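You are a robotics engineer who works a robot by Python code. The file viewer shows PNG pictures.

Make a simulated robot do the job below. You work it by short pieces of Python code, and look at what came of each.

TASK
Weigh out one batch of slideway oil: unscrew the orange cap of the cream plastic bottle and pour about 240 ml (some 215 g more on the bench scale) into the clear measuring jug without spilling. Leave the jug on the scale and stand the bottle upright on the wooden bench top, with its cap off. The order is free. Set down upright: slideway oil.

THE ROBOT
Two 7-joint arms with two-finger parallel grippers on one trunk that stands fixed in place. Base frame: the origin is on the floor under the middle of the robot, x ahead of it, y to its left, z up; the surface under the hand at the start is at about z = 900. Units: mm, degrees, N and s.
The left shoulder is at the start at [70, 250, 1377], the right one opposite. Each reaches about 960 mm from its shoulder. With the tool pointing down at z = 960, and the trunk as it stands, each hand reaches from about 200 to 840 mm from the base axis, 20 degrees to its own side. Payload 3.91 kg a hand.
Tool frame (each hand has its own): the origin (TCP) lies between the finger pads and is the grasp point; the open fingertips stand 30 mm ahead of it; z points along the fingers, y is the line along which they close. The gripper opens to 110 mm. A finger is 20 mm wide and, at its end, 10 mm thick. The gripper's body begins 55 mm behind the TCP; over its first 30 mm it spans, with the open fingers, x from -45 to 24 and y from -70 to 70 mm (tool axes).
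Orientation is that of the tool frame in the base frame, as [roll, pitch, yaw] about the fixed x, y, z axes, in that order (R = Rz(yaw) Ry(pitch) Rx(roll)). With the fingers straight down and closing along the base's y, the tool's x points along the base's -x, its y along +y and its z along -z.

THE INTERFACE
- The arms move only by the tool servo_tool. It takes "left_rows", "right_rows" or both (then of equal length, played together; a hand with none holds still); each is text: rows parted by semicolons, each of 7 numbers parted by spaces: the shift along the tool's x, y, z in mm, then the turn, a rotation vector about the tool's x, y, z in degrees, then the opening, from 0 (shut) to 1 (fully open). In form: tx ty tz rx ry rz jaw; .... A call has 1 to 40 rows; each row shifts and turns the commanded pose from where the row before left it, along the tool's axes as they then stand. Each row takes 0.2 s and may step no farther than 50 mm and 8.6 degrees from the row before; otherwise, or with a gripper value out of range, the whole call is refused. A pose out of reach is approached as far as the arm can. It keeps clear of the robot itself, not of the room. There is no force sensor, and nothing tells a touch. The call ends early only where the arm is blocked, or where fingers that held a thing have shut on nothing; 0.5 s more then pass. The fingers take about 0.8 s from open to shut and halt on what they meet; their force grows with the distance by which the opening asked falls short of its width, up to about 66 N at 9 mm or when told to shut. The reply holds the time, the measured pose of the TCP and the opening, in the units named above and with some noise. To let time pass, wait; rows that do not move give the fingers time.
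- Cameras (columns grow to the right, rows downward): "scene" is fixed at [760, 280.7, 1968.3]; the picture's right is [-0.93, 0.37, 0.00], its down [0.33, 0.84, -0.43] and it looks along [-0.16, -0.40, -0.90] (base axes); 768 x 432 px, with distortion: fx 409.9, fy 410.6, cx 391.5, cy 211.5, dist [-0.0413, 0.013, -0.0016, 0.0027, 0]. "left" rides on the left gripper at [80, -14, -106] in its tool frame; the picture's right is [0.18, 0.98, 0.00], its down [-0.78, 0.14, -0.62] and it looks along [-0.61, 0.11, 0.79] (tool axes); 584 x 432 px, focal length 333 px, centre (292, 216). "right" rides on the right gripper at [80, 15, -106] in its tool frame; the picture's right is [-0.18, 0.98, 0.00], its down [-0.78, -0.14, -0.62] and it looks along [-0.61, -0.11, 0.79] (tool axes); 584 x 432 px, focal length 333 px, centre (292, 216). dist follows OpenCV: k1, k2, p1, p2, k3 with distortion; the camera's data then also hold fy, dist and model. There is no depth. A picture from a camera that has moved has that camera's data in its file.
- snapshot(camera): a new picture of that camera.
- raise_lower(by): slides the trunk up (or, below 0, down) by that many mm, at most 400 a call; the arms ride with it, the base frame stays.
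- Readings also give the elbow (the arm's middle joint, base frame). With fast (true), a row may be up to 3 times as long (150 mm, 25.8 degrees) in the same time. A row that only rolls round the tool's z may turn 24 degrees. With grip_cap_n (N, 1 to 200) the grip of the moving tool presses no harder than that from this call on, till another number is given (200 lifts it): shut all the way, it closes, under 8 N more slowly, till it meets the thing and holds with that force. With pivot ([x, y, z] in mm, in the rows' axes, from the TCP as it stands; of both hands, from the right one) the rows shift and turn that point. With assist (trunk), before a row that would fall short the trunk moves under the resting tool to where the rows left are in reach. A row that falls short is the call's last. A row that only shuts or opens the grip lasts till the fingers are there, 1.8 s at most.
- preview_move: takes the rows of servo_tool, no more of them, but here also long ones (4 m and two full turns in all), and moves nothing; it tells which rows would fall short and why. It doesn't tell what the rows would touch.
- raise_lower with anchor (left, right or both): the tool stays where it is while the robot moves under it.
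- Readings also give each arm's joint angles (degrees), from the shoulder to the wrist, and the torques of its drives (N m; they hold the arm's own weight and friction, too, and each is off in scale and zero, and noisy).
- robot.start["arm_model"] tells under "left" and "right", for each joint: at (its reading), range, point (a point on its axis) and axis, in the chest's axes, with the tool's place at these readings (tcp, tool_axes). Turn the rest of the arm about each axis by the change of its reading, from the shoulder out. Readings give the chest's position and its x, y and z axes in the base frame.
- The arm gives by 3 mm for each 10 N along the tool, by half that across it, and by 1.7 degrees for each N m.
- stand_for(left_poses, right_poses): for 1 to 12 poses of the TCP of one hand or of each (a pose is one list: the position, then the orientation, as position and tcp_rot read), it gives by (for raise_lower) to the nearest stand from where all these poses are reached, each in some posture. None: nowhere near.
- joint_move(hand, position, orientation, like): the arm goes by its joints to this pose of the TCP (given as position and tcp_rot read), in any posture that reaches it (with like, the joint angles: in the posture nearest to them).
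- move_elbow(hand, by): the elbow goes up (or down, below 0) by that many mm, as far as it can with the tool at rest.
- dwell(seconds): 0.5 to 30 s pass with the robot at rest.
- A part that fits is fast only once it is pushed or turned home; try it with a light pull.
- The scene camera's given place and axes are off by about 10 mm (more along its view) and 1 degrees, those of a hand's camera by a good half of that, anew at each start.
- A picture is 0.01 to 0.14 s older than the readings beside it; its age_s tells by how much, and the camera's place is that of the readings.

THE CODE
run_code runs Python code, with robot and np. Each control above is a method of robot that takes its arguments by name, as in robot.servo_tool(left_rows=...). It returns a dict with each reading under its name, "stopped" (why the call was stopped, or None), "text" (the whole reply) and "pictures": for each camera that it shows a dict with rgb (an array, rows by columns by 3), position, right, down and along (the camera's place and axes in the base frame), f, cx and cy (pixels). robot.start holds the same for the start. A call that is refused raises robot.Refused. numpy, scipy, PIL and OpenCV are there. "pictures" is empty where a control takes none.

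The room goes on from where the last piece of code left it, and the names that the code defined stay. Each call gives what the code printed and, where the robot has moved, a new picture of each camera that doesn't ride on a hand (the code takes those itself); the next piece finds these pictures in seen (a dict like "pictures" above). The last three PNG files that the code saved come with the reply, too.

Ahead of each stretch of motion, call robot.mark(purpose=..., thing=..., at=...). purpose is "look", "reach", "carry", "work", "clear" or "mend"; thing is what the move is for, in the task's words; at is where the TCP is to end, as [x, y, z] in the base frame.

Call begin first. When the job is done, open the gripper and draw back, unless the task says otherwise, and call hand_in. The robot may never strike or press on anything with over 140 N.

Request:
begin()

```text
The code runs in /workdir/runs/start0.
clock: 0.0
left_position: [602.8, 200.4, 1305.0]
left_tcp_rot: [-179.9, -0.1, 179.9]
left_opening: 110.1
left_joint angles: [85.2, 37.7, -65.0, 96.5, 88.4, -112.3, 57.6]
left_joint torques: [23.81, -1.69, 10.52, 0.52, 0.17, 0.33, 0.04]
left_elbow: [399.0, 478.5, 1358.3]
right_position: [489.0, -311.6, 1390.8]
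right_tcp_rot: [179.9, -0.1, 180.0]
right_opening: 110.1
right_joint angles: [99.2, 58.5, -68.1, 111.9, -73.3, 115.2, -121.9]
right_joint torques: [18.55, -2.47, 9.81, -1.69, -0.06, 0.2, 0.1]
right_elbow: [292.2, -582.2, 1419.1]
trunk travel left (down, up): [-812.0, 128.0]
chest position: [5.6, -0.4, 1375.9]
chest axes: [[1.0, 0.0, -0.0039], [0.0, 1.0, 0.0005], [0.0039, -0.0005, 1.0]]
at 0 s; pictures: scene
```

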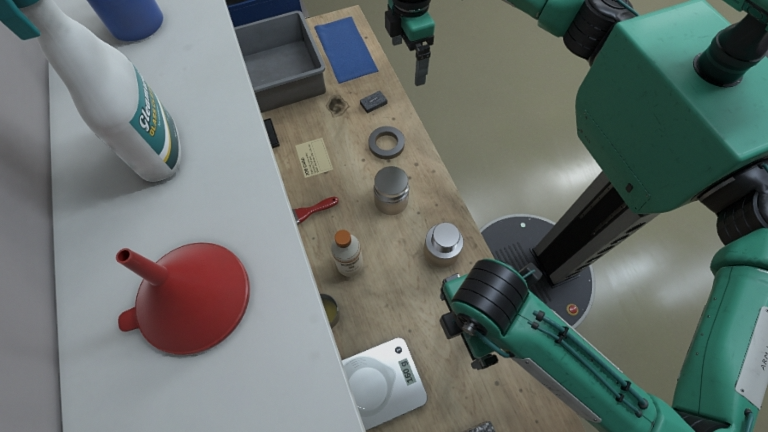

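```python
from PIL import Image
import cv2
print(robot.start.keys())
print(robot.start["text"])
print(robot.start["arm_model"])
P={}
for c in ["scene","left","right"]:
    r=robot.snapshot(camera=c)
    p=r["pictures"][c]; P[c]=p
    print(c,{k:v for k,v in p.items() if k!='rgb'})
    im=Image.fromarray(p["rgb"]); im.resize((im.width*2,im.height*2),Image.LANCZOS).save(f"{c}0.png")
print(r.keys())
```

```text
dict_keys(['stopped', 'text', 'clock', 'left_position', 'left_tcp_rot', 'left_opening', 'left_joint angles', 'left_joint torques', 'left_elbow', 'right_position', 'right_tcp_rot', 'right_opening', 'right_joint angles', 'right_joint torques', 'right_elbow', 'trunk travel left (down, up)', 'chest position', 'chest axes', 'pictures', 'arm_model'])
clock: 0.0
left_position: [602.8, 200.4, 1305.0]
left_tcp_rot: [-179.9, -0.1, 179.9]
left_opening: 110.1
left_joint angles: [85.2, 37.7, -65.0, 96.5, 88.4, -112.3, 57.6]
left_joint torques: [23.81, -1.69, 10.52, 0.52, 0.17, 0.33, 0.04]
left_elbow: [399.0, 478.5, 1358.3]
right_position: [489.0, -311.6, 1390.8]
right_tcp_rot: [179.9, -0.1, 180.0]
right_opening: 110.1
right_joint angles: [99.2, 58.5, -68.1, 111.9, -73.3, 115.2, -121.9]
right_joint torques: [18.55, -2.47, 9.81, -1.69, -0.06, 0.2, 0.1]
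right_elbow: [292.2, -582.2, 1419.1]
trunk travel left (down, up): [-812.0, 128.0]
chest position: [5.6, -0.4, 1375.9]
chest axes: [[1.0, 0.0, -0.0039], [0.0, 1.0, 0.0005], [0.0039, -0.0005, 1.0]]
{'left': {'at': [85.2, 37.73, -64.97, 96.5, 88.4, -112.26, 57.59], 'range': [[-66.0, 170.0], [-23.0, 147.0], [-147.0, 147.0], [2.0, 144.0], [-164.0, 164.0], [-115.0, 115.0], [-172.0, 172.0]], 'point': [[64.6, 175.0, 0.5], [64.6, 250.6, 0.5], [159.2, 324.1, -7.1], [391.7, 481.1, -17.3], [467.1, 399.1, 27.6], [591.2, 202.6, 123.8], [591.6, 202.6, 68.8]], 'axis': [[0.0, -1.0, 0.0005], [0.0798, 0.0005, 0.9968], [-0.7884, -0.6119, 0.0634], [0.1858, -0.3351, -0.9237], [-0.4934, 0.7811, -0.3826], [-0.8442, -0.536, -0.0056], [-0.0069, 0.0005, 1.0]], 'slides': [False, False, False, False, False, False, False], 'tcp': [592.6, 202.5, -66.2], 'tool_axes': [[-1.0, 0.0, -0.0069], [0.0, 1.0, -0.0005], [0.0069, -0.0005, -1.0]]}, 'right': {'at': [99.19, 58.49, -68.1, 111.89, -73.3, 115.21, -121.88], 'range': [[-66.0, 170.0], [-23.0, 147.0], [-147.0, 147.0], [2.0, 144.0], [-164.0, 164.0], [-115.0, 115.0], [-172.0, 172.0]], 'point': [[64.6, -173.8, 0.7], [64.6, -249.4, 0.7], [126.5, -351.7, 11.0], [285.2, -580.7, 45.0], [356.4, -502.0, 101.1], [476.0, -308.7, 209.2], [476.4, -308.7, 154.2]], 'axis': [[0.0, -1.0, 0.0005], [0.1636, -0.0005, -0.9865], [0.5156, -0.8525, 0.0859], [-0.4655, -0.1945, 0.8634], [0.4753, 0.768, 0.4293], [-0.8489, 0.5286, -0.0058], [0.0069, 0.0001, -1.0]], 'slides': [False, False, False, False, False, False, False], 'tcp': [477.3, -308.7, 19.2], 'tool_axes': [[-1.0, 0.0006, -0.0069], [0.0006, 1.0, 0.0001], [0.0069, 0.0001, -1.0]]}}
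scene {'position': array([ 760. ,  280.7, 1968.3]), 'right': array([-0.9303,  0.3667,  0.    ]), 'down': array([ 0.3304,  0.8381, -0.434 ]), 'along': array([-0.1592, -0.4038, -0.9009]), 'f': 409.9, 'cx': 391.5, 'cy': 211.5, 'fy': 410.6, 'dist': array([-0.0413,  0.013 , -0.0016,  0.0027,  0.    ]), 'model': 'radial', 'age_s': 0.024}
left {'position': array([ 524.9,  185.8, 1410.5]), 'right': array([-1.786e-01,  9.839e-01, -2.000e-04]), 'down': array([0.7764, 0.1411, 0.6143]), 'along': array([ 0.6045,  0.1095, -0.789 ]), 'f': 332.6, 'cx': 292.0, 'cy': 216.0, 'age_s': 0.036}
right {'position': array([ 406.6, -295.7, 1499.1]), 'right': array([ 0.1782,  0.984 , -0.0016]), 'down': array([ 0.7768, -0.1396,  0.614 ]), 'along': array([ 0.604 , -0.1107, -0.7893]), 'f': 332.6, 'cx': 292.0, 'cy': 216.0, 'age_s': 0.046}
dict_keys(['stopped', 'text', 'taken', 'pictures'])
at 0 s; pictures: scene0.png, left0.png, right0.png
```

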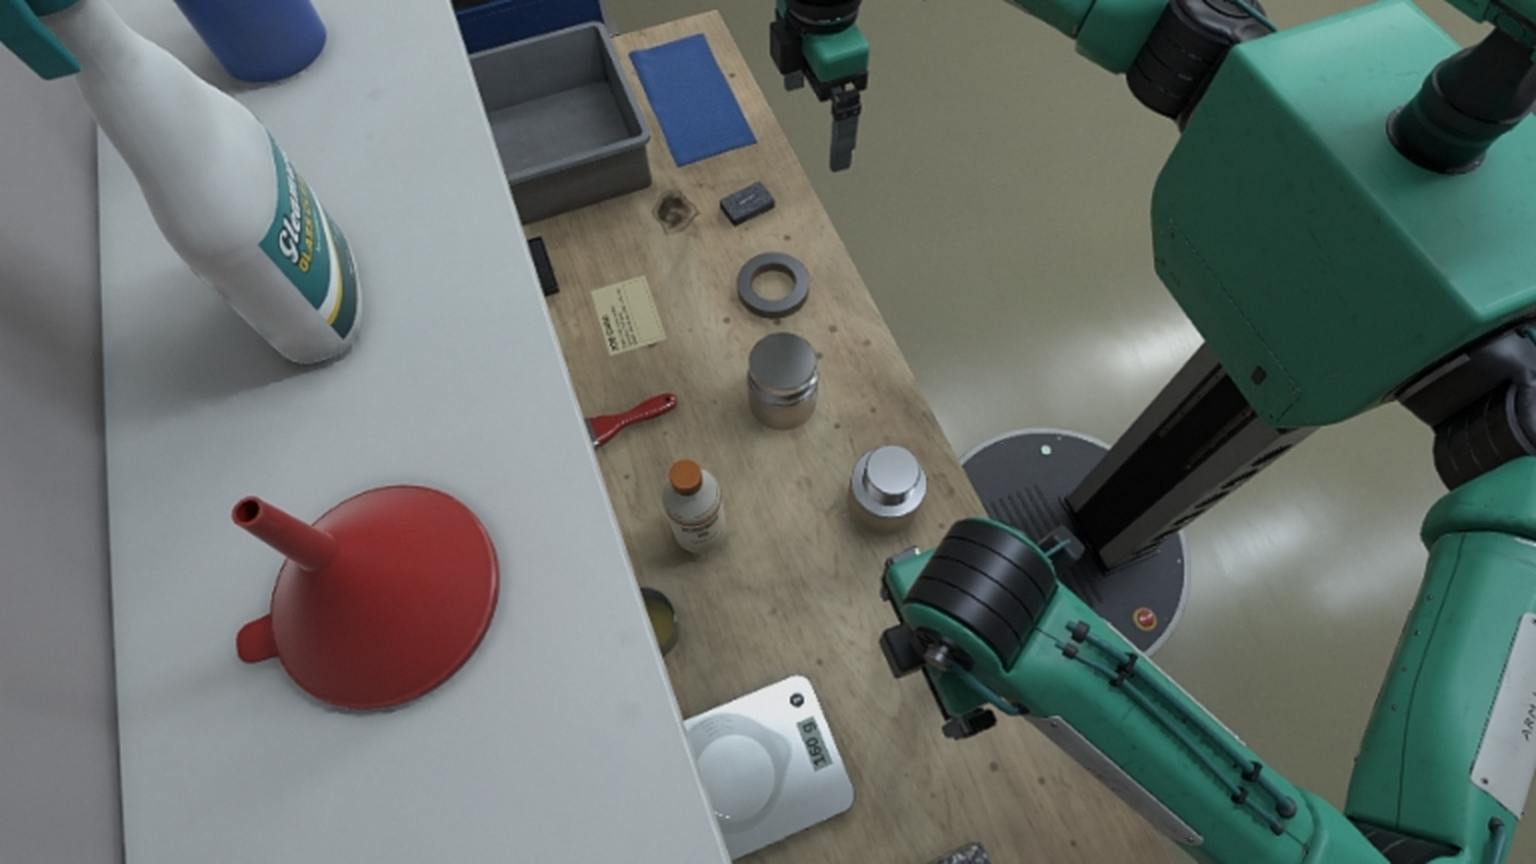

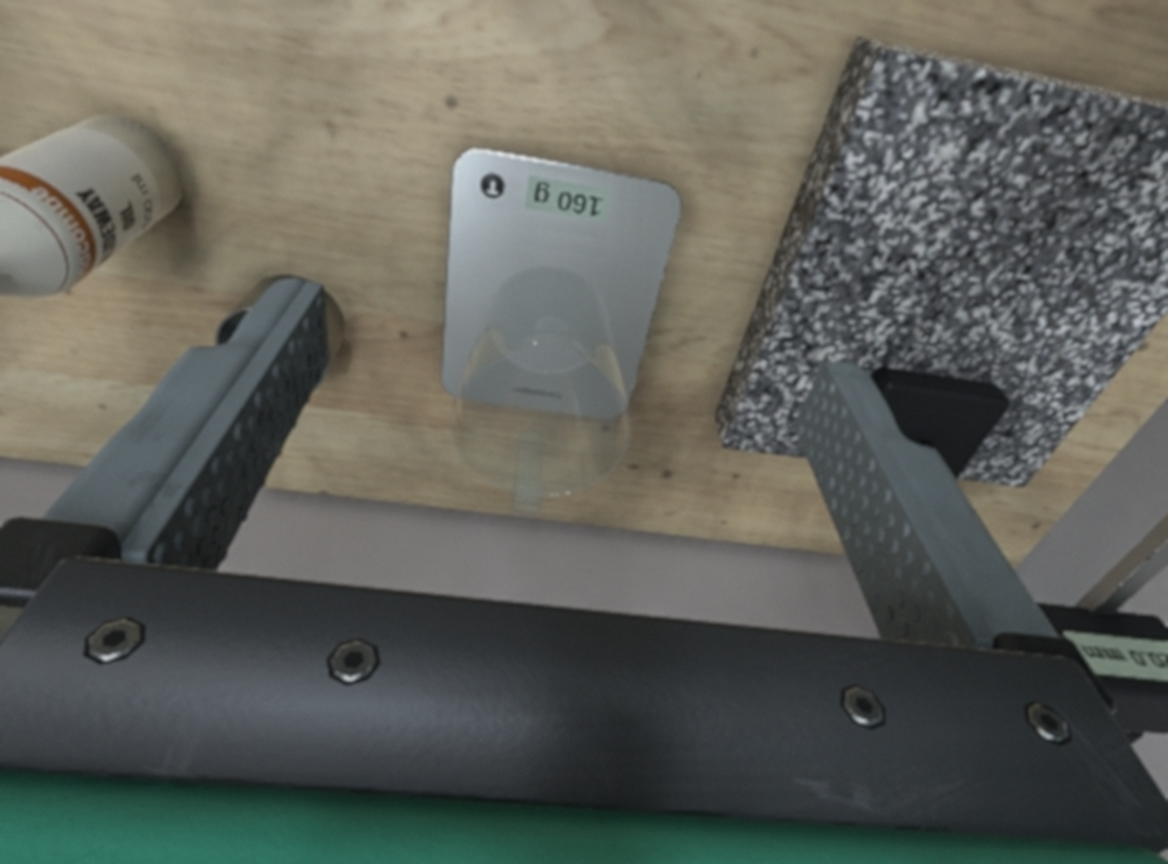

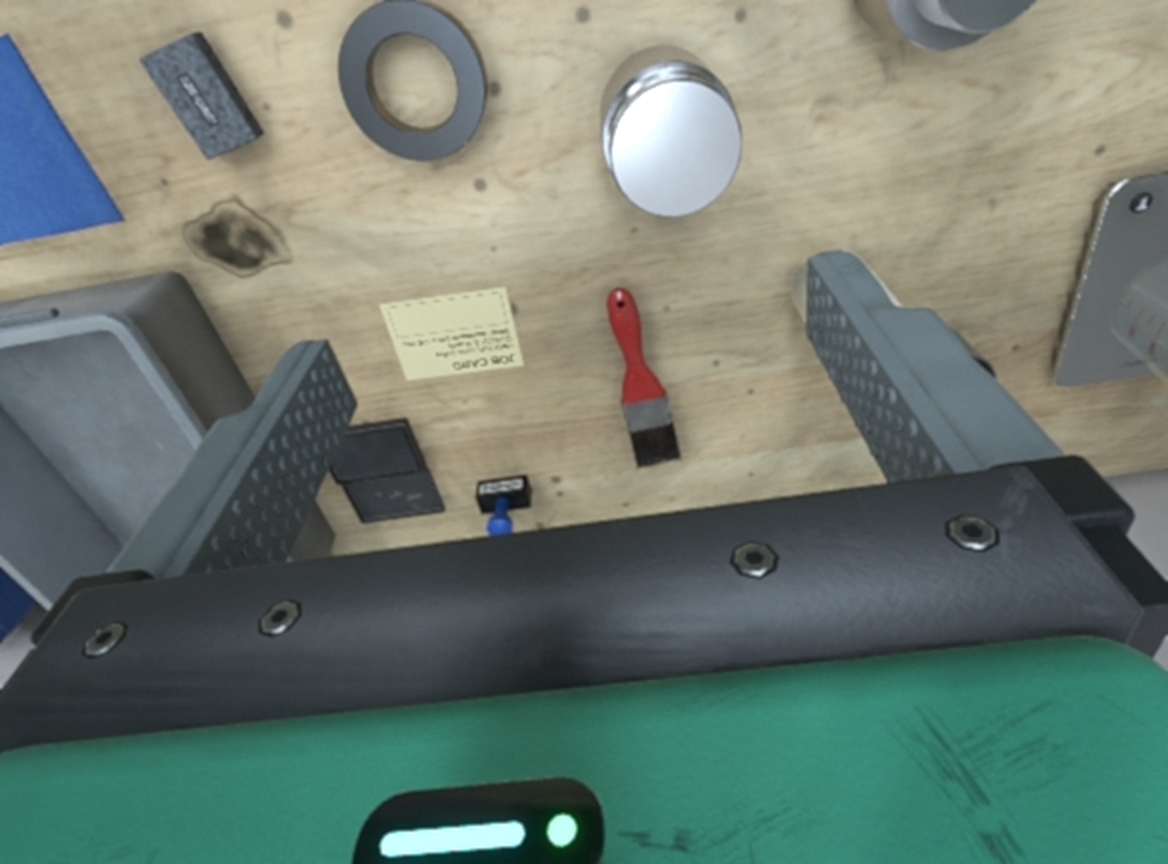

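```python
from scipy.spatial.transform import Rotation as Rot
def ray(p,u,v):
    if 'dist' in p:
        K=np.array([[p['f'],0,p['cx']],[0,p['fy'],p['cy']],[0,0,1]])
        x,y=cv2.undistortPoints(np.array([[[u,v]]],float),K,np.array(p['dist']))[0,0]
    else:
        x,y=(u-p['cx'])/p['f'],(v-p['cy'])/p['f']
    d=x*np.array(p['right'])+y*np.array(p['down'])+np.array(p['along'])
    return np.array(p['position'],float),d/np.linalg.norm(d)
def onz(p,u,v,z):
    o,d=ray(p,u,v); return o+d*(z-o[2])/d[2]
def proj(p,X):
    X=np.atleast_2d(np.array(X,float))-np.array(p['position'])
    c=np.stack([X@np.array(p['right']),X@np.array(p['down']),X@np.array(p['along'])],1)
    K=np.array([[p['f'],0,p['cx']],[0,p.get('fy',p['f']),p['cy']],[0,0,1]])
    return cv2.projectPoints(c,np.zeros(3),np.zeros(3),K,np.array(p.get('dist',np.zeros(5)),float))[0][:,0]
def tri(*obs):
    A=np.zeros((3,3));b=np.zeros(3);L=[]
    for p,u,v in obs:
        o,d=ray(p,u,v);M=np.eye(3)-np.outer(d,d);A+=M;b+=M@o;L.append((o,M))
    X=np.linalg.solve(A,b)
    return X.round(1),[round(float(np.linalg.norm(M@(X-o))),1) for o,M in L]
def crop(p,x0,y0,x1,y1,s,name,grid=10,ret=False):
    im=Image.fromarray(p['rgb']).crop((x0,y0,x1,y1)).resize(((x1-x0)*s,(y1-y0)*s),Image.BICUBIC)
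    a=np.array(im)
    if grid:
        for x in range((x0+grid-1)//grid*grid,x1,grid):
            X=int((x-x0+.5)*s); cv2.line(a,(X,0),(X,8),(255,255,0),1); cv2.putText(a,str(x),(X-12,20),0,0.35,(255,255,0),1)
        for y in range((y0+grid-1)//grid*grid,y1,grid):
            Y=int((y-y0+.5)*s); cv2.line(a,(0,Y),(8,Y),(255,255,0),1); cv2.putText(a,str(y),(10,Y+4),0,0.35,(255,255,0),1)
    if ret: return a
    Image.fromarray(a).save(name)
np.set_printoptions(precision=1,suppress=True)
S,L,R=P['scene'],P['left'],P['right']
crop(S,300,210,400,330,9,'a.png')
crop(S,325,325,445,432,9,'b.png')
crop(L,200,60,360,270,5,'c.png')
for n,(u,v) in dict(bottle_base=(700,530),weight=(783,400),weight2=(885,505),tin=(652,625),scale_c1=(803,675),scale_c2=(857,808),edge1=(718,12),edge2=(985,515),brush=(672,400),ring=(774,287),btn=(797,699)).items():
    print(n,onz(S,u/2,v/2,900))
for n,(u,v) in dict(bottle_base=(130,170),scale1=(458,148),scale2=(684,188),scale3=(440,400),scale4=(628,420),g1=(860,40),g2=(720,430),back=(300,495),back2=(800,552),tin=(290,330)).items():
    print(n,onz(L,u/2,v/2,900))
print('btn',tri((S,797/2,699/2),(L,492/2,186/2),(R,1141/2,202/2)))
print('brush',tri((S,670/2,400/2),(R,620/2,298/2)))
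print('wt top',tri((S,782/2,362/2),(R,675/2,148/2)))
```

```text
bottle_base [735.9 -89.2 900. ]
weight [ 557.5 -232.9  900. ]
weight2 [486.3 -29.7 900. ]
tin [836.5  10.  900. ]
scale_c1 [677.6 139.9 900. ]
scale_c2 [676.2 306.4 900. ]
edge1 [  367.1 -1060.5   900. ]
edge2 [364.5  34.2 900. ]
brush [ 709.2 -292.7  900. ]
ring [ 497.6 -423.8  900. ]
btn [695.6 164.2 900. ]
bottle_base [ 733.2 -120.1  900. ]
scale1 [673.9 119.2 900. ]
scale2 [672.3 289.3 900. ]
scale3 [902.7 117.  900. ]
scale4 [894.1 295.6 900. ]
g1 [557.2 378.5 900. ]
g2 [890. 386. 900.]
back [1051.9  -21.8  900. ]
back2 [1041.7  527.8  900. ]
tin [851.2 -14.8 900. ]
btn (array([695.2, 155.9, 903.2]), [8.7, 9.4, 1.1])
brush (array([ 714.3, -311.8,  875.5]), [5.6, 5.6])
wt top (array([ 552.7, -253.2,  976.4]), [1.7, 1.7])
at 0 s; pictures: a.png, b.png, c.png
```

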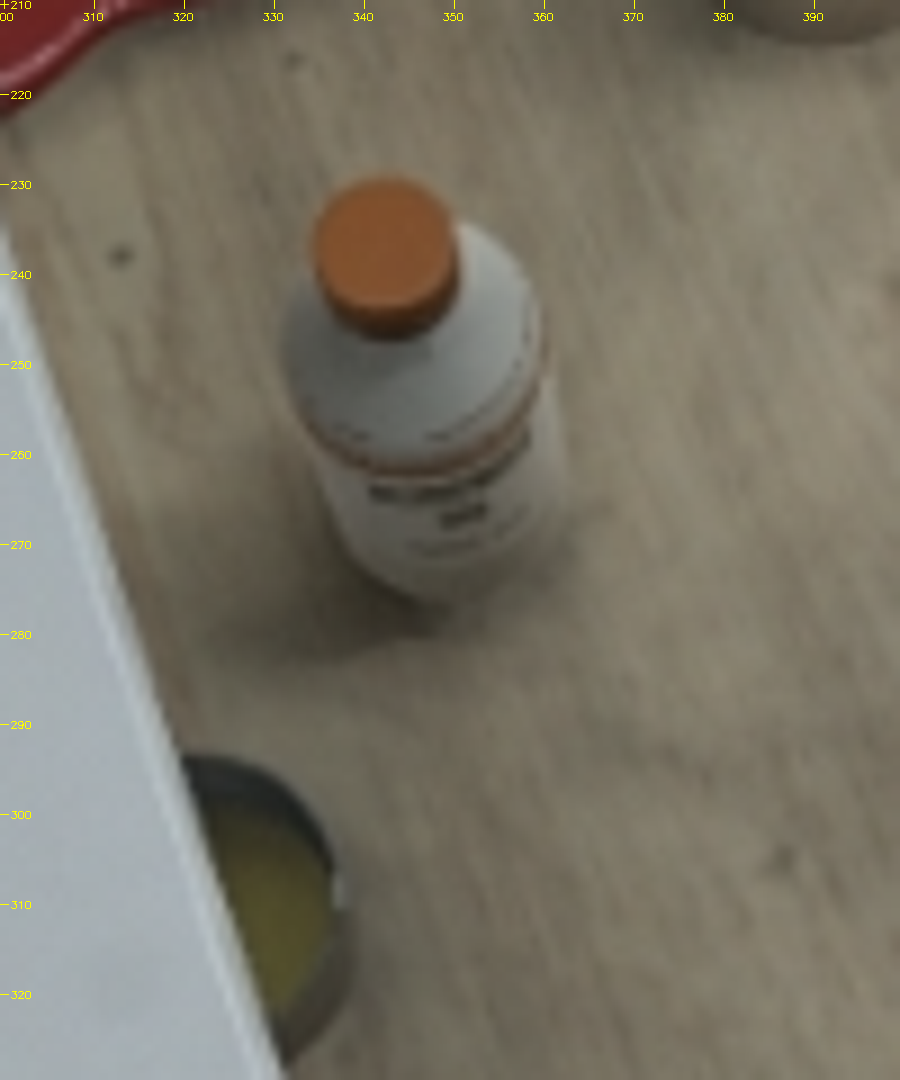

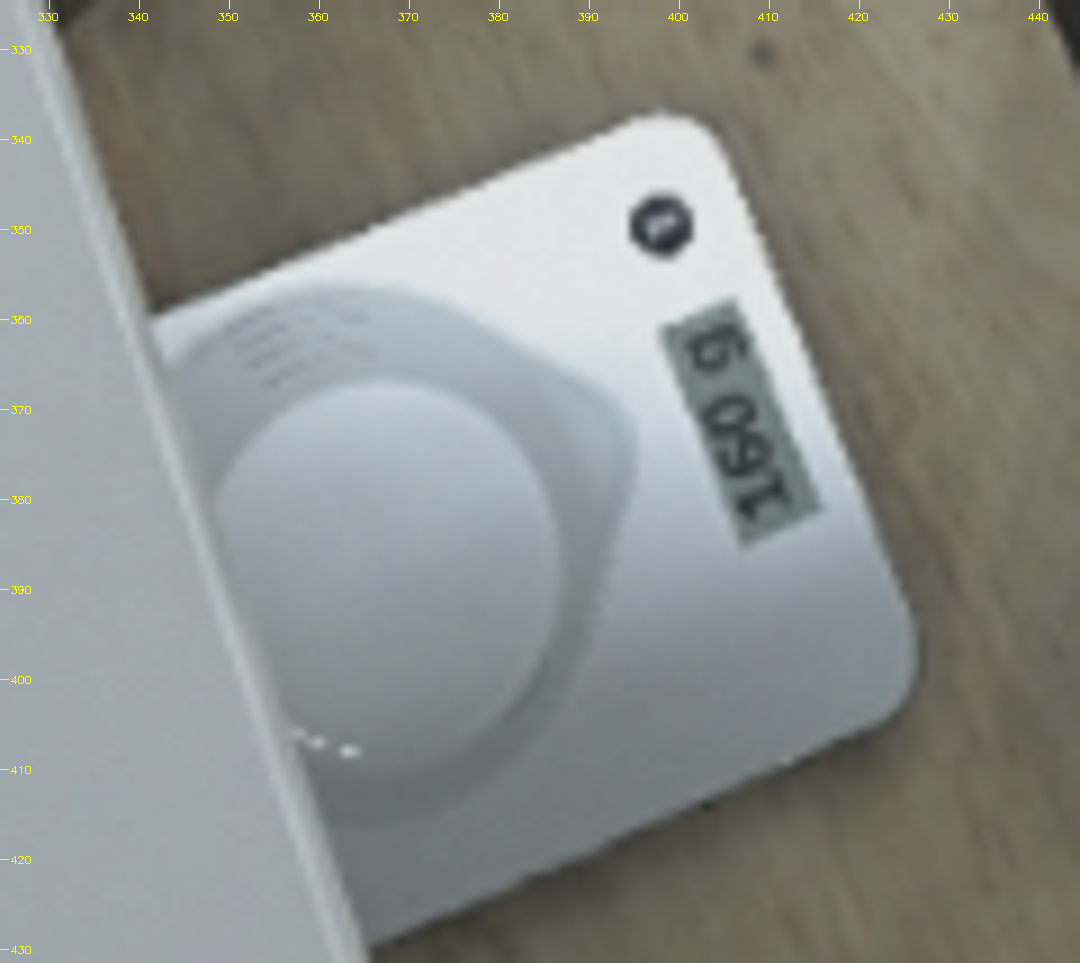

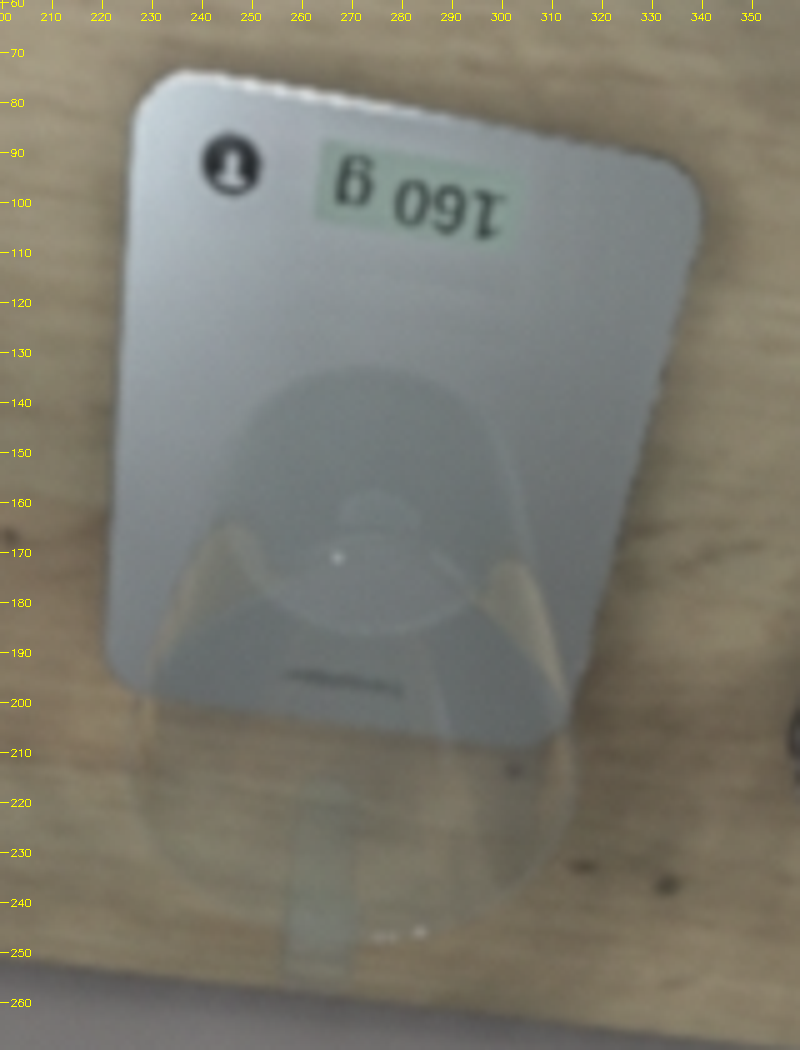

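```python
def avg(c,n=6):
    ps=[robot.snapshot(camera=c)['pictures'][c] for _ in range(n)]
    p=dict(ps[0]); p['rgb']=np.mean([q['rgb'].astype(float) for q in ps],0).round().astype(np.uint8)
    for k in ['position','right','down','along']: p[k]=np.mean([q[k] for q in ps],0)
    return p
S,L,R=avg('scene'),avg('left'),avg('right')
def top(p,z=900,xr=(340,1080),yr=(-620,480),s=1.3):
    ys=np.arange(yr[1],yr[0],-1/s); xs=np.arange(xr[1],xr[0],-1/s)
    Y,X=np.meshgrid(ys,xs)
    uv=proj(p,np.stack([X.ravel(),Y.ravel(),np.full(X.size,z)],1)).reshape(*X.shape,2).astype(np.float32)
    a=cv2.remap(p['rgb'],uv[...,0],uv[...,1],cv2.INTER_CUBIC)
    st=100 if s<3 else 20
    for y in range(int(np.ceil(yr[0]/st)*st),yr[1],st):
        u=int((yr[1]-y)*s); cv2.line(a,(u,0),(u,8),(255,255,0),1); cv2.putText(a,str(y),(u-12,22),0,0.4,(255,255,0),1)
    for x in range(int(np.ceil(xr[0]/st)*st),xr[1],st):
        v=int((xr[1]-x)*s); cv2.line(a,(0,v),(8,v),(255,255,0),1); cv2.putText(a,str(x),(10,v+4),0,0.4,(255,255,0),1)
    return a
for n,p in zip('abc',(S,L,R)): Image.fromarray(top(p)).save(n+'.png')
```

```text
at 0 s; pictures: a.png, b.png, c.png
```

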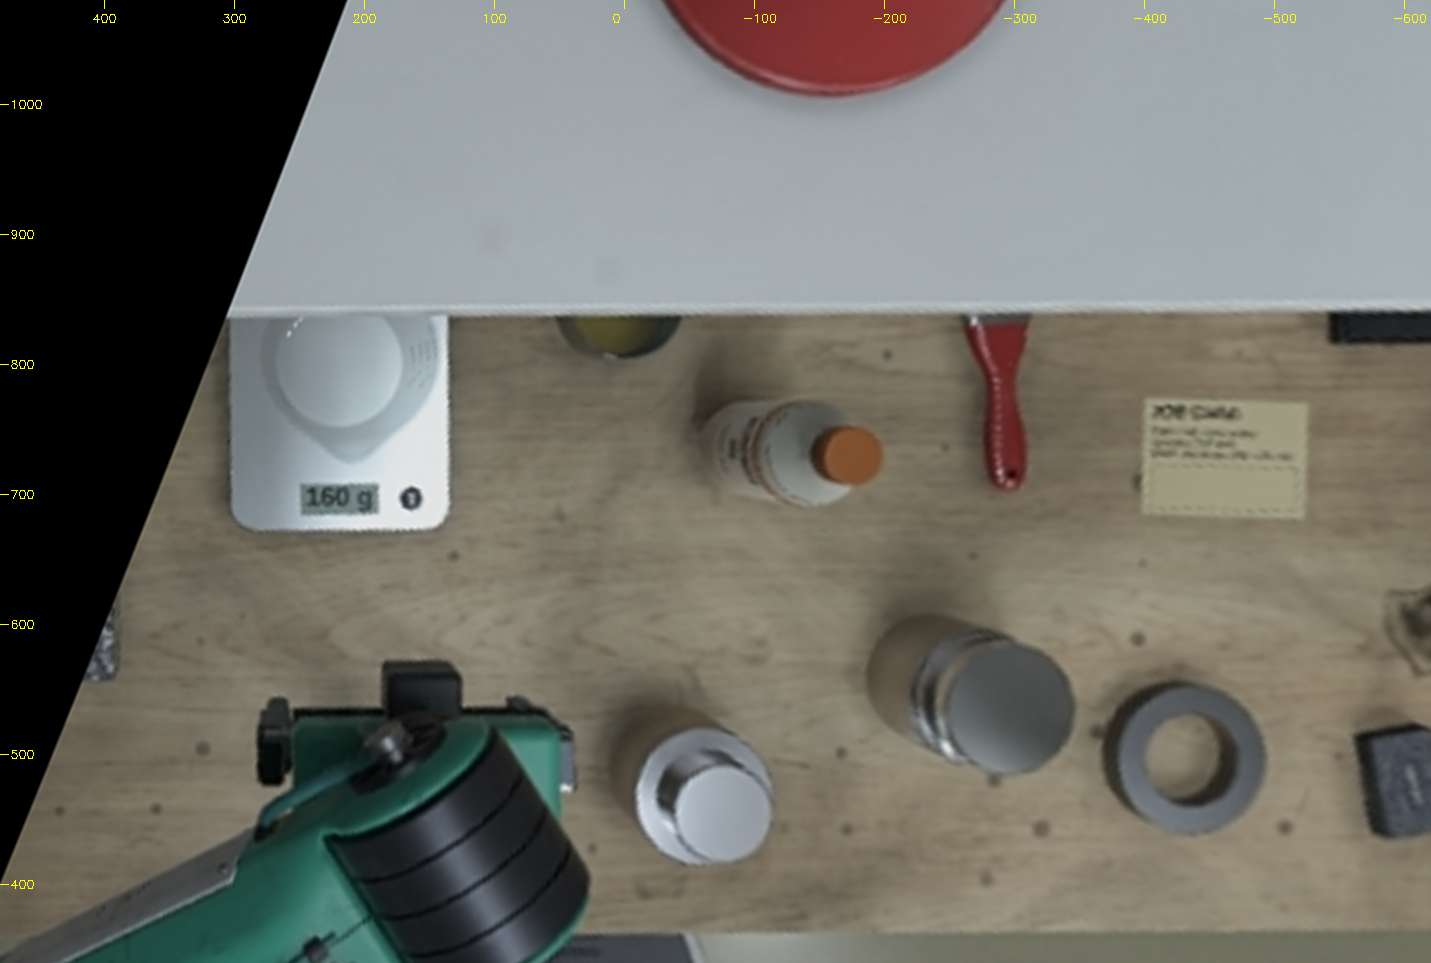

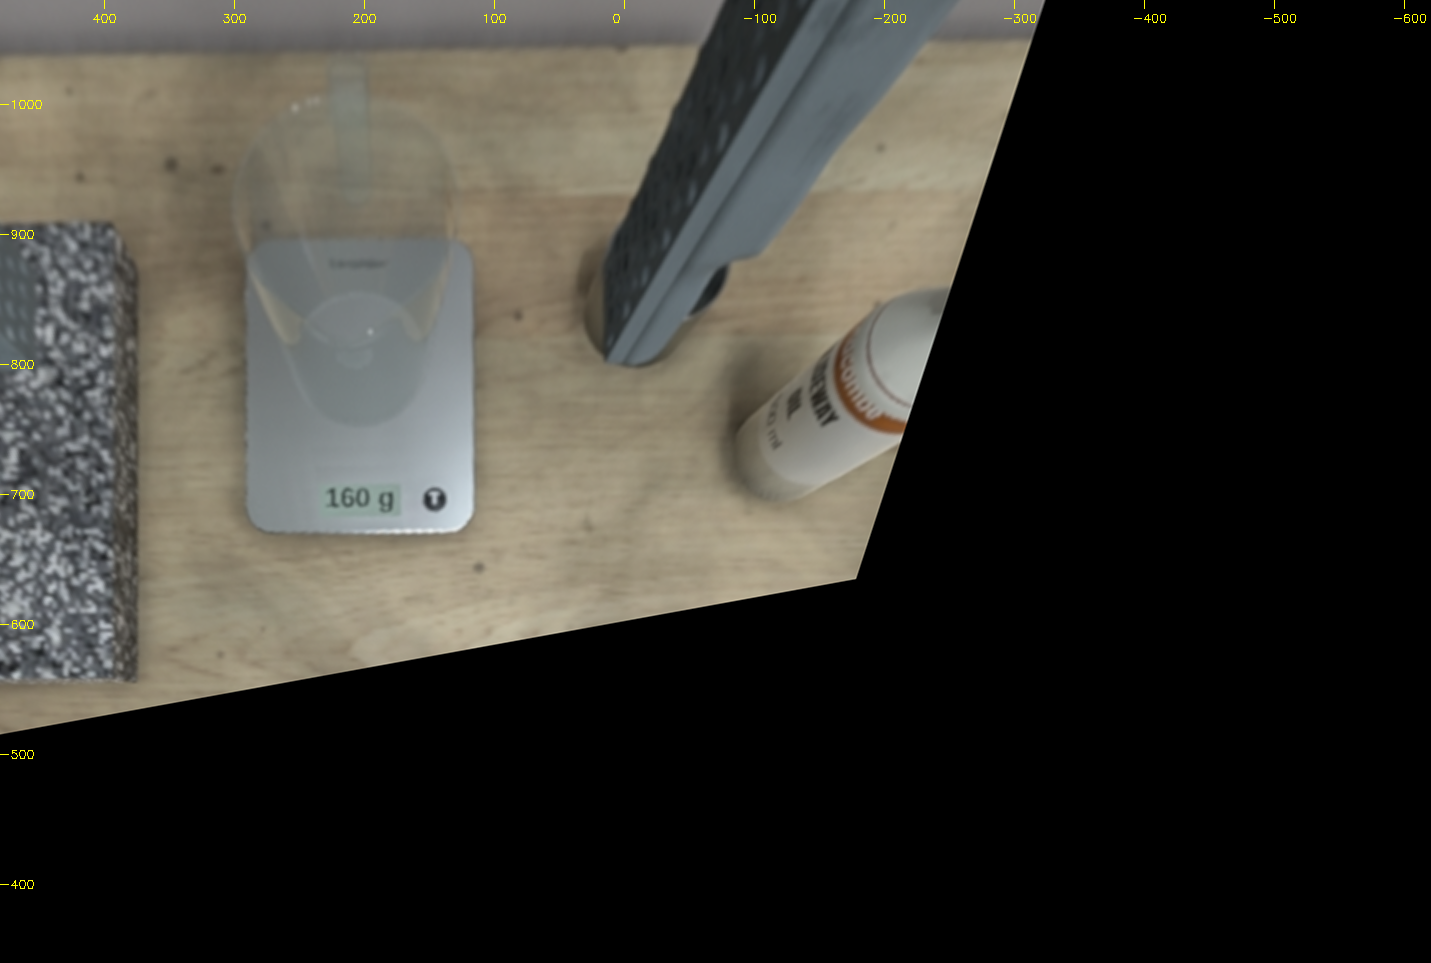

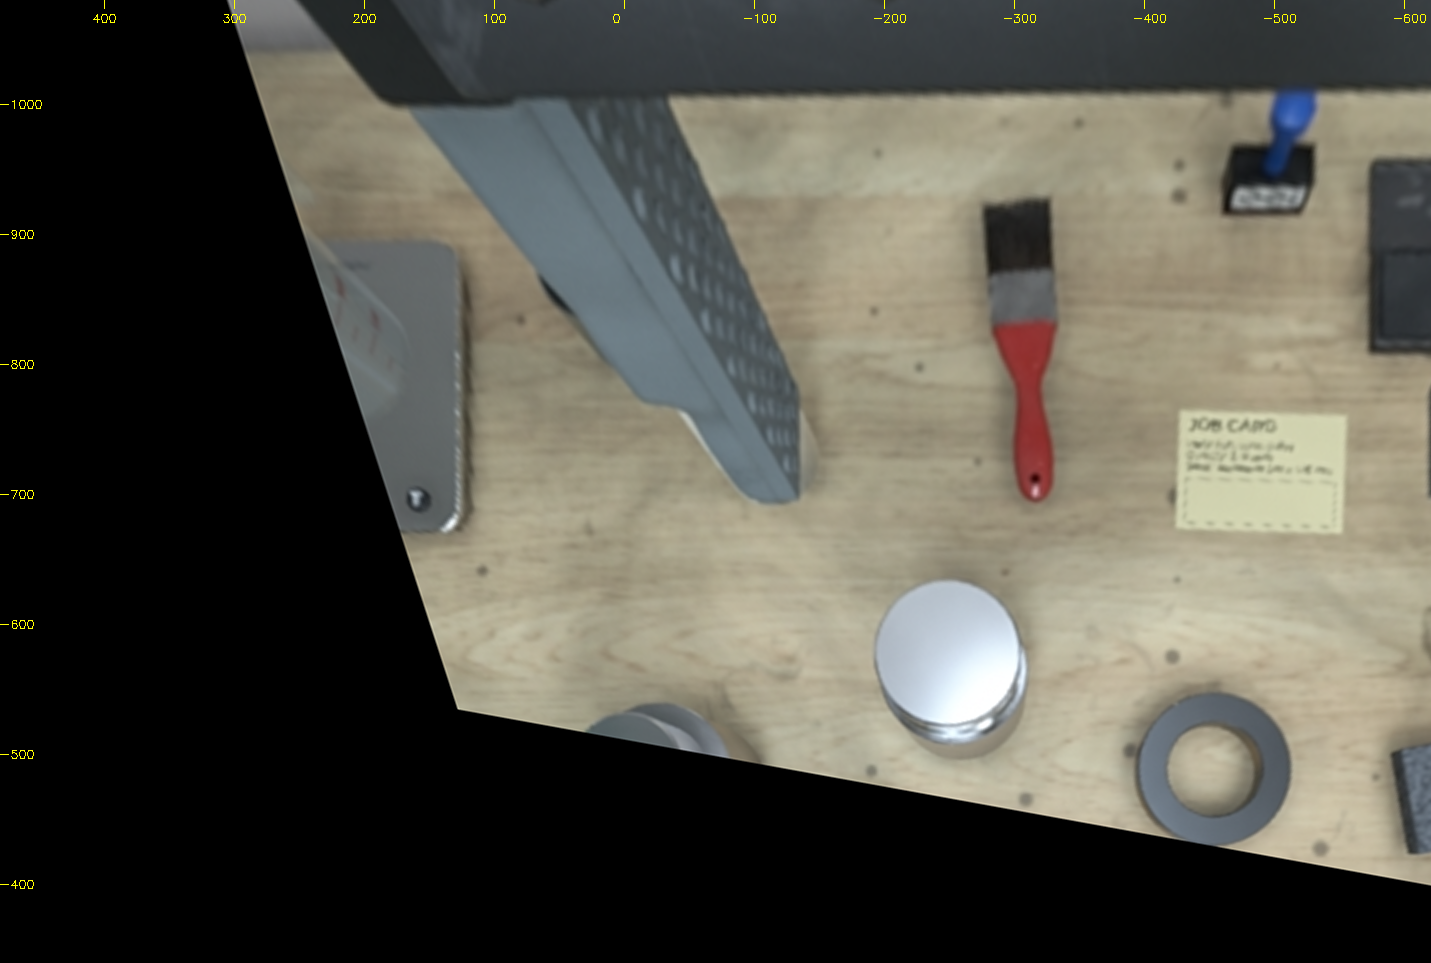

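```python
from scipy.optimize import least_squares
def tv(p,u,v): return proj(p,[1080-v/1.3,480-u/1.3,900])[0]
KS=dict(k1=(454,555),k2=(887,355),k3=(945,448),k4=(973,555),k5=(1138,639),k6=(841,752),k7=(1285,827),k8=(1143,564),k9=(202,641),kC=(560,514),btn=(411,498),disp=(339,499),c1=(1144,397),c2=(1308,403),c3=(1305,518),c4=(1141,514))
KR=dict(k1=(482,570),k2=(920,367),k3=(978,461),k4=(1005,572),k5=(1172,657),k6=(871,771),k7=(1320,848),k8=(1177,580),kA=(520,320),kB=(878,153),kC=(589,529),btn=(417,499),c1=(1180,410),c2=(1347,415),c3=(1343,534),c4=(1175,528))
KL=dict(k1=(479,567),kA=(517,315),kB=(880,147),k9=(220,654),kC=(588,524),btn=(434,499),disp=(360,499))
OBS=[('S',S,k,tv(S,*v)) for k,v in KS.items()]+[('R',R,k,tv(R,*v)) for k,v in KR.items()]+[('L',L,k,tv(L,*v)) for k,v in KL.items()]
def corr(p,c):
    M=np.stack([p['right'],p['down'],p['along']],1)
    q=dict(p); q['position']=np.array(p['position'])+M@c[:3]
    M2=M@Rot.from_rotvec(np.radians(c[3:])).as_matrix()
    q['right'],q['down'],q['along']=M2.T
    return q
def BA(OBS,free=('btn','disp')):
    names=sorted({o[2] for o in OBS})
    X0=[[onz(o[1],*o[3],900) for o in OBS if o[2]==n][0] for n in names]
    def un(x): return dict(S=x[0:6],L=x[6:12],R=x[12:18]),x[18],dict(zip(names,x[19:].reshape(-1,3)))
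    def f(x):
        C,z,X=un(x);r=[]
        for c,p,k,uv in OBS: r+=list((proj(corr(p,C[c]),X[k])[0]-uv)/0.5)
        r+=list(C['S']/[7,7,12,.7,.7,.7])+list(C['L']/[4,4,6,.4,.4,.4])+list(C['R']/[4,4,6,.4,.4,.4])+[(z-900)/3]
        r+=[(X[k][2]-z)/0.3 for k in names if k not in free]
        return np.array(r)
    s=least_squares(f,np.r_[np.zeros(18),900,np.ravel(X0)],loss='soft_l1')
    C,z,X=un(s.x); print('cost',s.cost,'z',z,{k:v.round(2).tolist() for k,v in C.items()},'maxres',np.abs(s.fun[:2*len(OBS)]).max()*.5)
    return C,z,X
C,zb,XK=BA(OBS); print(XK)
Sc,Lc,Rc=corr(S,C['S']),corr(L,C['L']),corr(R,C['R'])
print('wt top',tri((Sc,390.7,180.7),(Rc,337.2,73.8)))
for z in (1060,1080,1100): print('cap',onz(Sc,342.3,237,z))
print('base',onz(Sc,349,263,900))
def circ(c,r,n=60):
    t=np.linspace(0,2*np.pi,n); return np.array(c,float)+np.stack([r*np.cos(t),r*np.sin(t),0*t],1)
def overlay(p,box,s,curves,name,col=(0,255,0)):
    a=crop(p,*box,s,None,grid=20,ret=True)
    for cv in curves:
        uv=(proj(p,cv)-box[:2]+.5)*s
        cv2.polylines(a,[np.clip(uv,-1e4,1e4).round().astype(np.int32)],False,col,1,cv2.LINE_AA)
    if name: Image.fromarray(a).save(name)
    return a
bx,by=729,-118
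cs=[circ((bx,by,900),35),circ((bx,by,1030),35),circ((bx,by,1080),17),circ((bx,by,1060),17)]
overlay(Sc,(310,215,380,290),10,cs,'a.png'); overlay(Lc,(0,40,120,170),7,cs,'b.png')
crop(S,360,150,480,280,7,'c.png')
```

```text
cost 5.441743355161003 z 900.2406532162598 {'S': [0.78, -18.81, -4.79, 0.08, 0.14, 0.14], 'L': [1.52, -2.04, 3.68, -0.02, 0.03, 0.1], 'R': [0.51, 1.66, 1.55, 0.15, 0.29, 0.16]} maxres 0.360935503866159
{'btn': array([688.9, 150.2, 919. ]), 'c1': array([ 764.9, -423.1,  900.2]), 'c2': array([ 760.4, -550.8,  900.3]), 'c3': array([ 669.9, -548.1,  900.2]), 'c4': array([ 674.3, -419.7,  900.3]), 'disp': array([688.7, 204.7, 919.3]), 'k1': array([643.2, 114.5, 900.2]), 'k2': array([ 798.4, -223.4,  900.2]), 'k3': array([ 726. , -268.2,  900.2]), 'k4': array([ 641.4, -289.2,  900.2]), 'k5': array([ 575.9, -417.4,  900.2]), 'k6': array([ 488.4, -186.2,  900.2]), 'k7': array([ 429.3, -531. ,  900.2]), 'k8': array([ 634.8, -421.2,  900.2]), 'k9': array([577.1, 311.8, 900.2]), 'kA': array([835.5,  85.1, 900.2]), 'kB': array([ 962.8, -191.3,  900.2]), 'kC': array([675.3,  31.7, 900.2])}
wt top (array([ 546.3, -254.8, 1011.1]), [1.0, 1.0])
cap [ 724.6 -126.5 1060. ]
cap [ 725.2 -118.  1080. ]
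cap [ 725.8 -109.4 1100. ]
base [ 727.2 -114.7  900. ]
at 0 s; pictures: a.png, b.png, c.png
```

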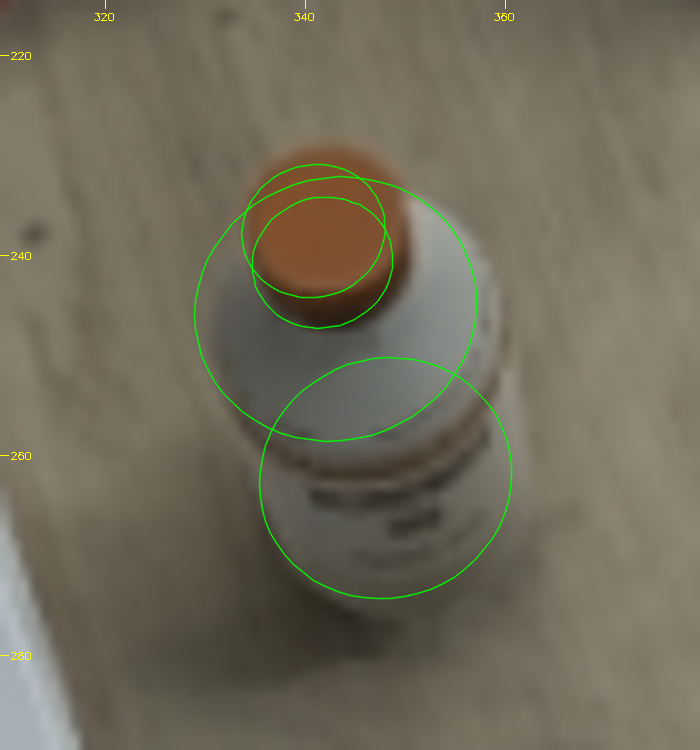

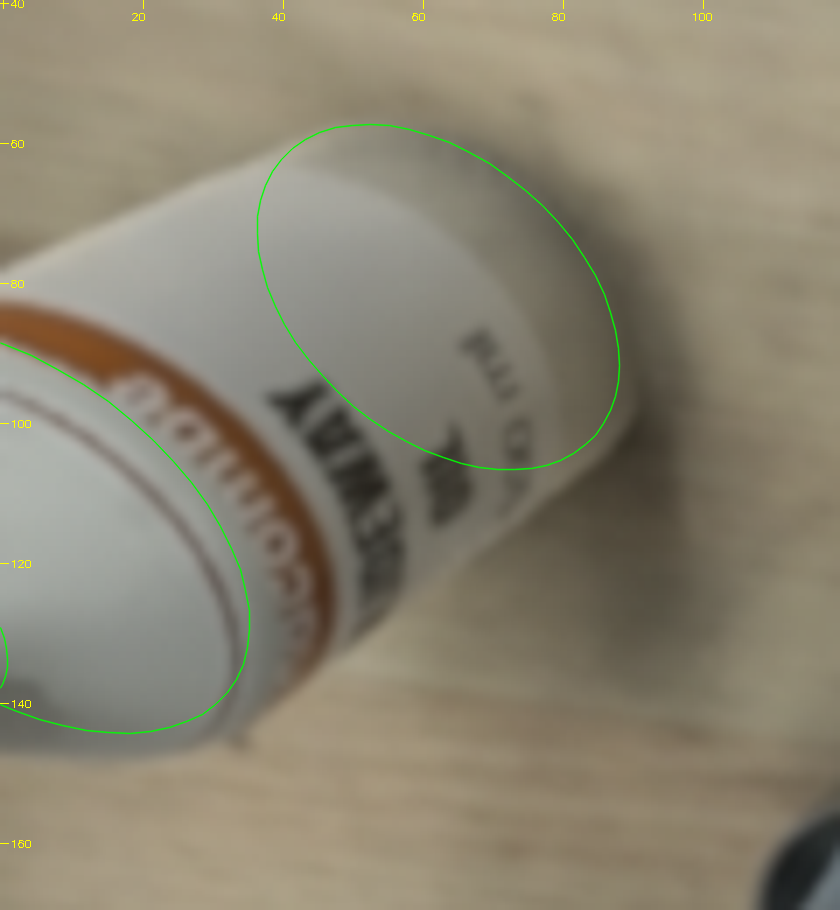

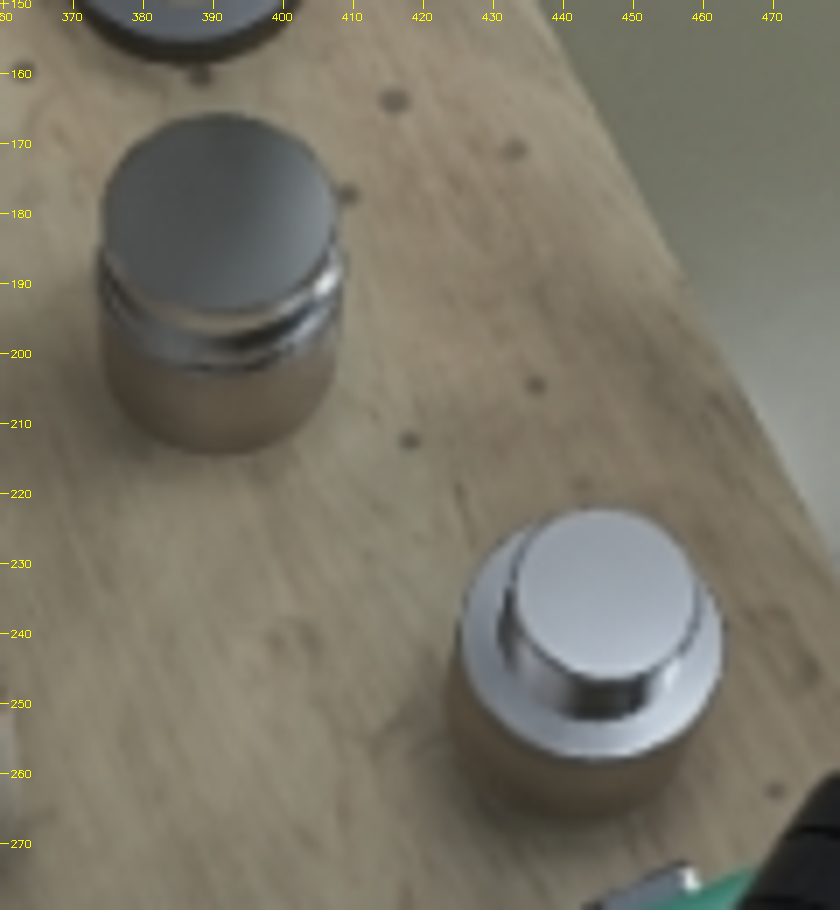

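```python
bx,by=725.5,-115
cs=[circ((bx,by,902),36),circ((bx,by,1025),36),circ((bx,by,1087),18.5),circ((bx,by,1067),18.5)]
a=overlay(Sc,(310,215,380,306),10,cs,None); b=overlay(Lc,(0,40,120,170),7,cs,None)
Image.fromarray(np.hstack([a,b])).save('a.png')
print('jug base',onz(Sc,367,387.5,921),onz(Lc,274,160,921))
print('rim centre',tri((Sc,363,386),(Lc,270,207)))
print('spout',tri((Sc,395,372),(Lc,276,158)))
jx,jy=789,204
cs=[circ((jx,jy,920),46),circ((jx,jy,1055),60)]
a=overlay(Sc,(325,327,425,432),10,cs,None); 
Le=dict(Lc); g=Lc['rgb'].astype(float); Le['rgb']=np.clip(128+4*(g-cv2.GaussianBlur(g,(0,0),8)),0,255).astype(np.uint8)
b=overlay(Le,(200,60,360,270),5,cs,None)
Image.fromarray(np.hstack([a,b])).save('b.png')
print('w2 base',onz(Sc,441.5,249,900)); 
for z in (980,1000,1020): print(onz(Sc,446,234.5,z))
cs=[circ((546,-255,900),46),circ((546,-255,1011),44),circ((475,-57,900),48),circ((475,-57,1000),33)]
overlay(Sc,(360,150,480,280),7,cs,'c.png')
```

```text
jug base [791.4 204.4 921. ] [788.3 205.6 921. ]
rim centre (array([ 793.9,  205.9, 1043. ]), [0.1, 0.1])
spout (array([ 720.2,  203.8, 1040.6]), [0.7, 0.7])
w2 base [472.3 -57.8 900. ]
[465.  -66.4 980. ]
[ 470.8  -59.7 1000. ]
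[ 476.6  -53.  1020. ]
at 0 s; pictures: a.png, b.png, c.png
```

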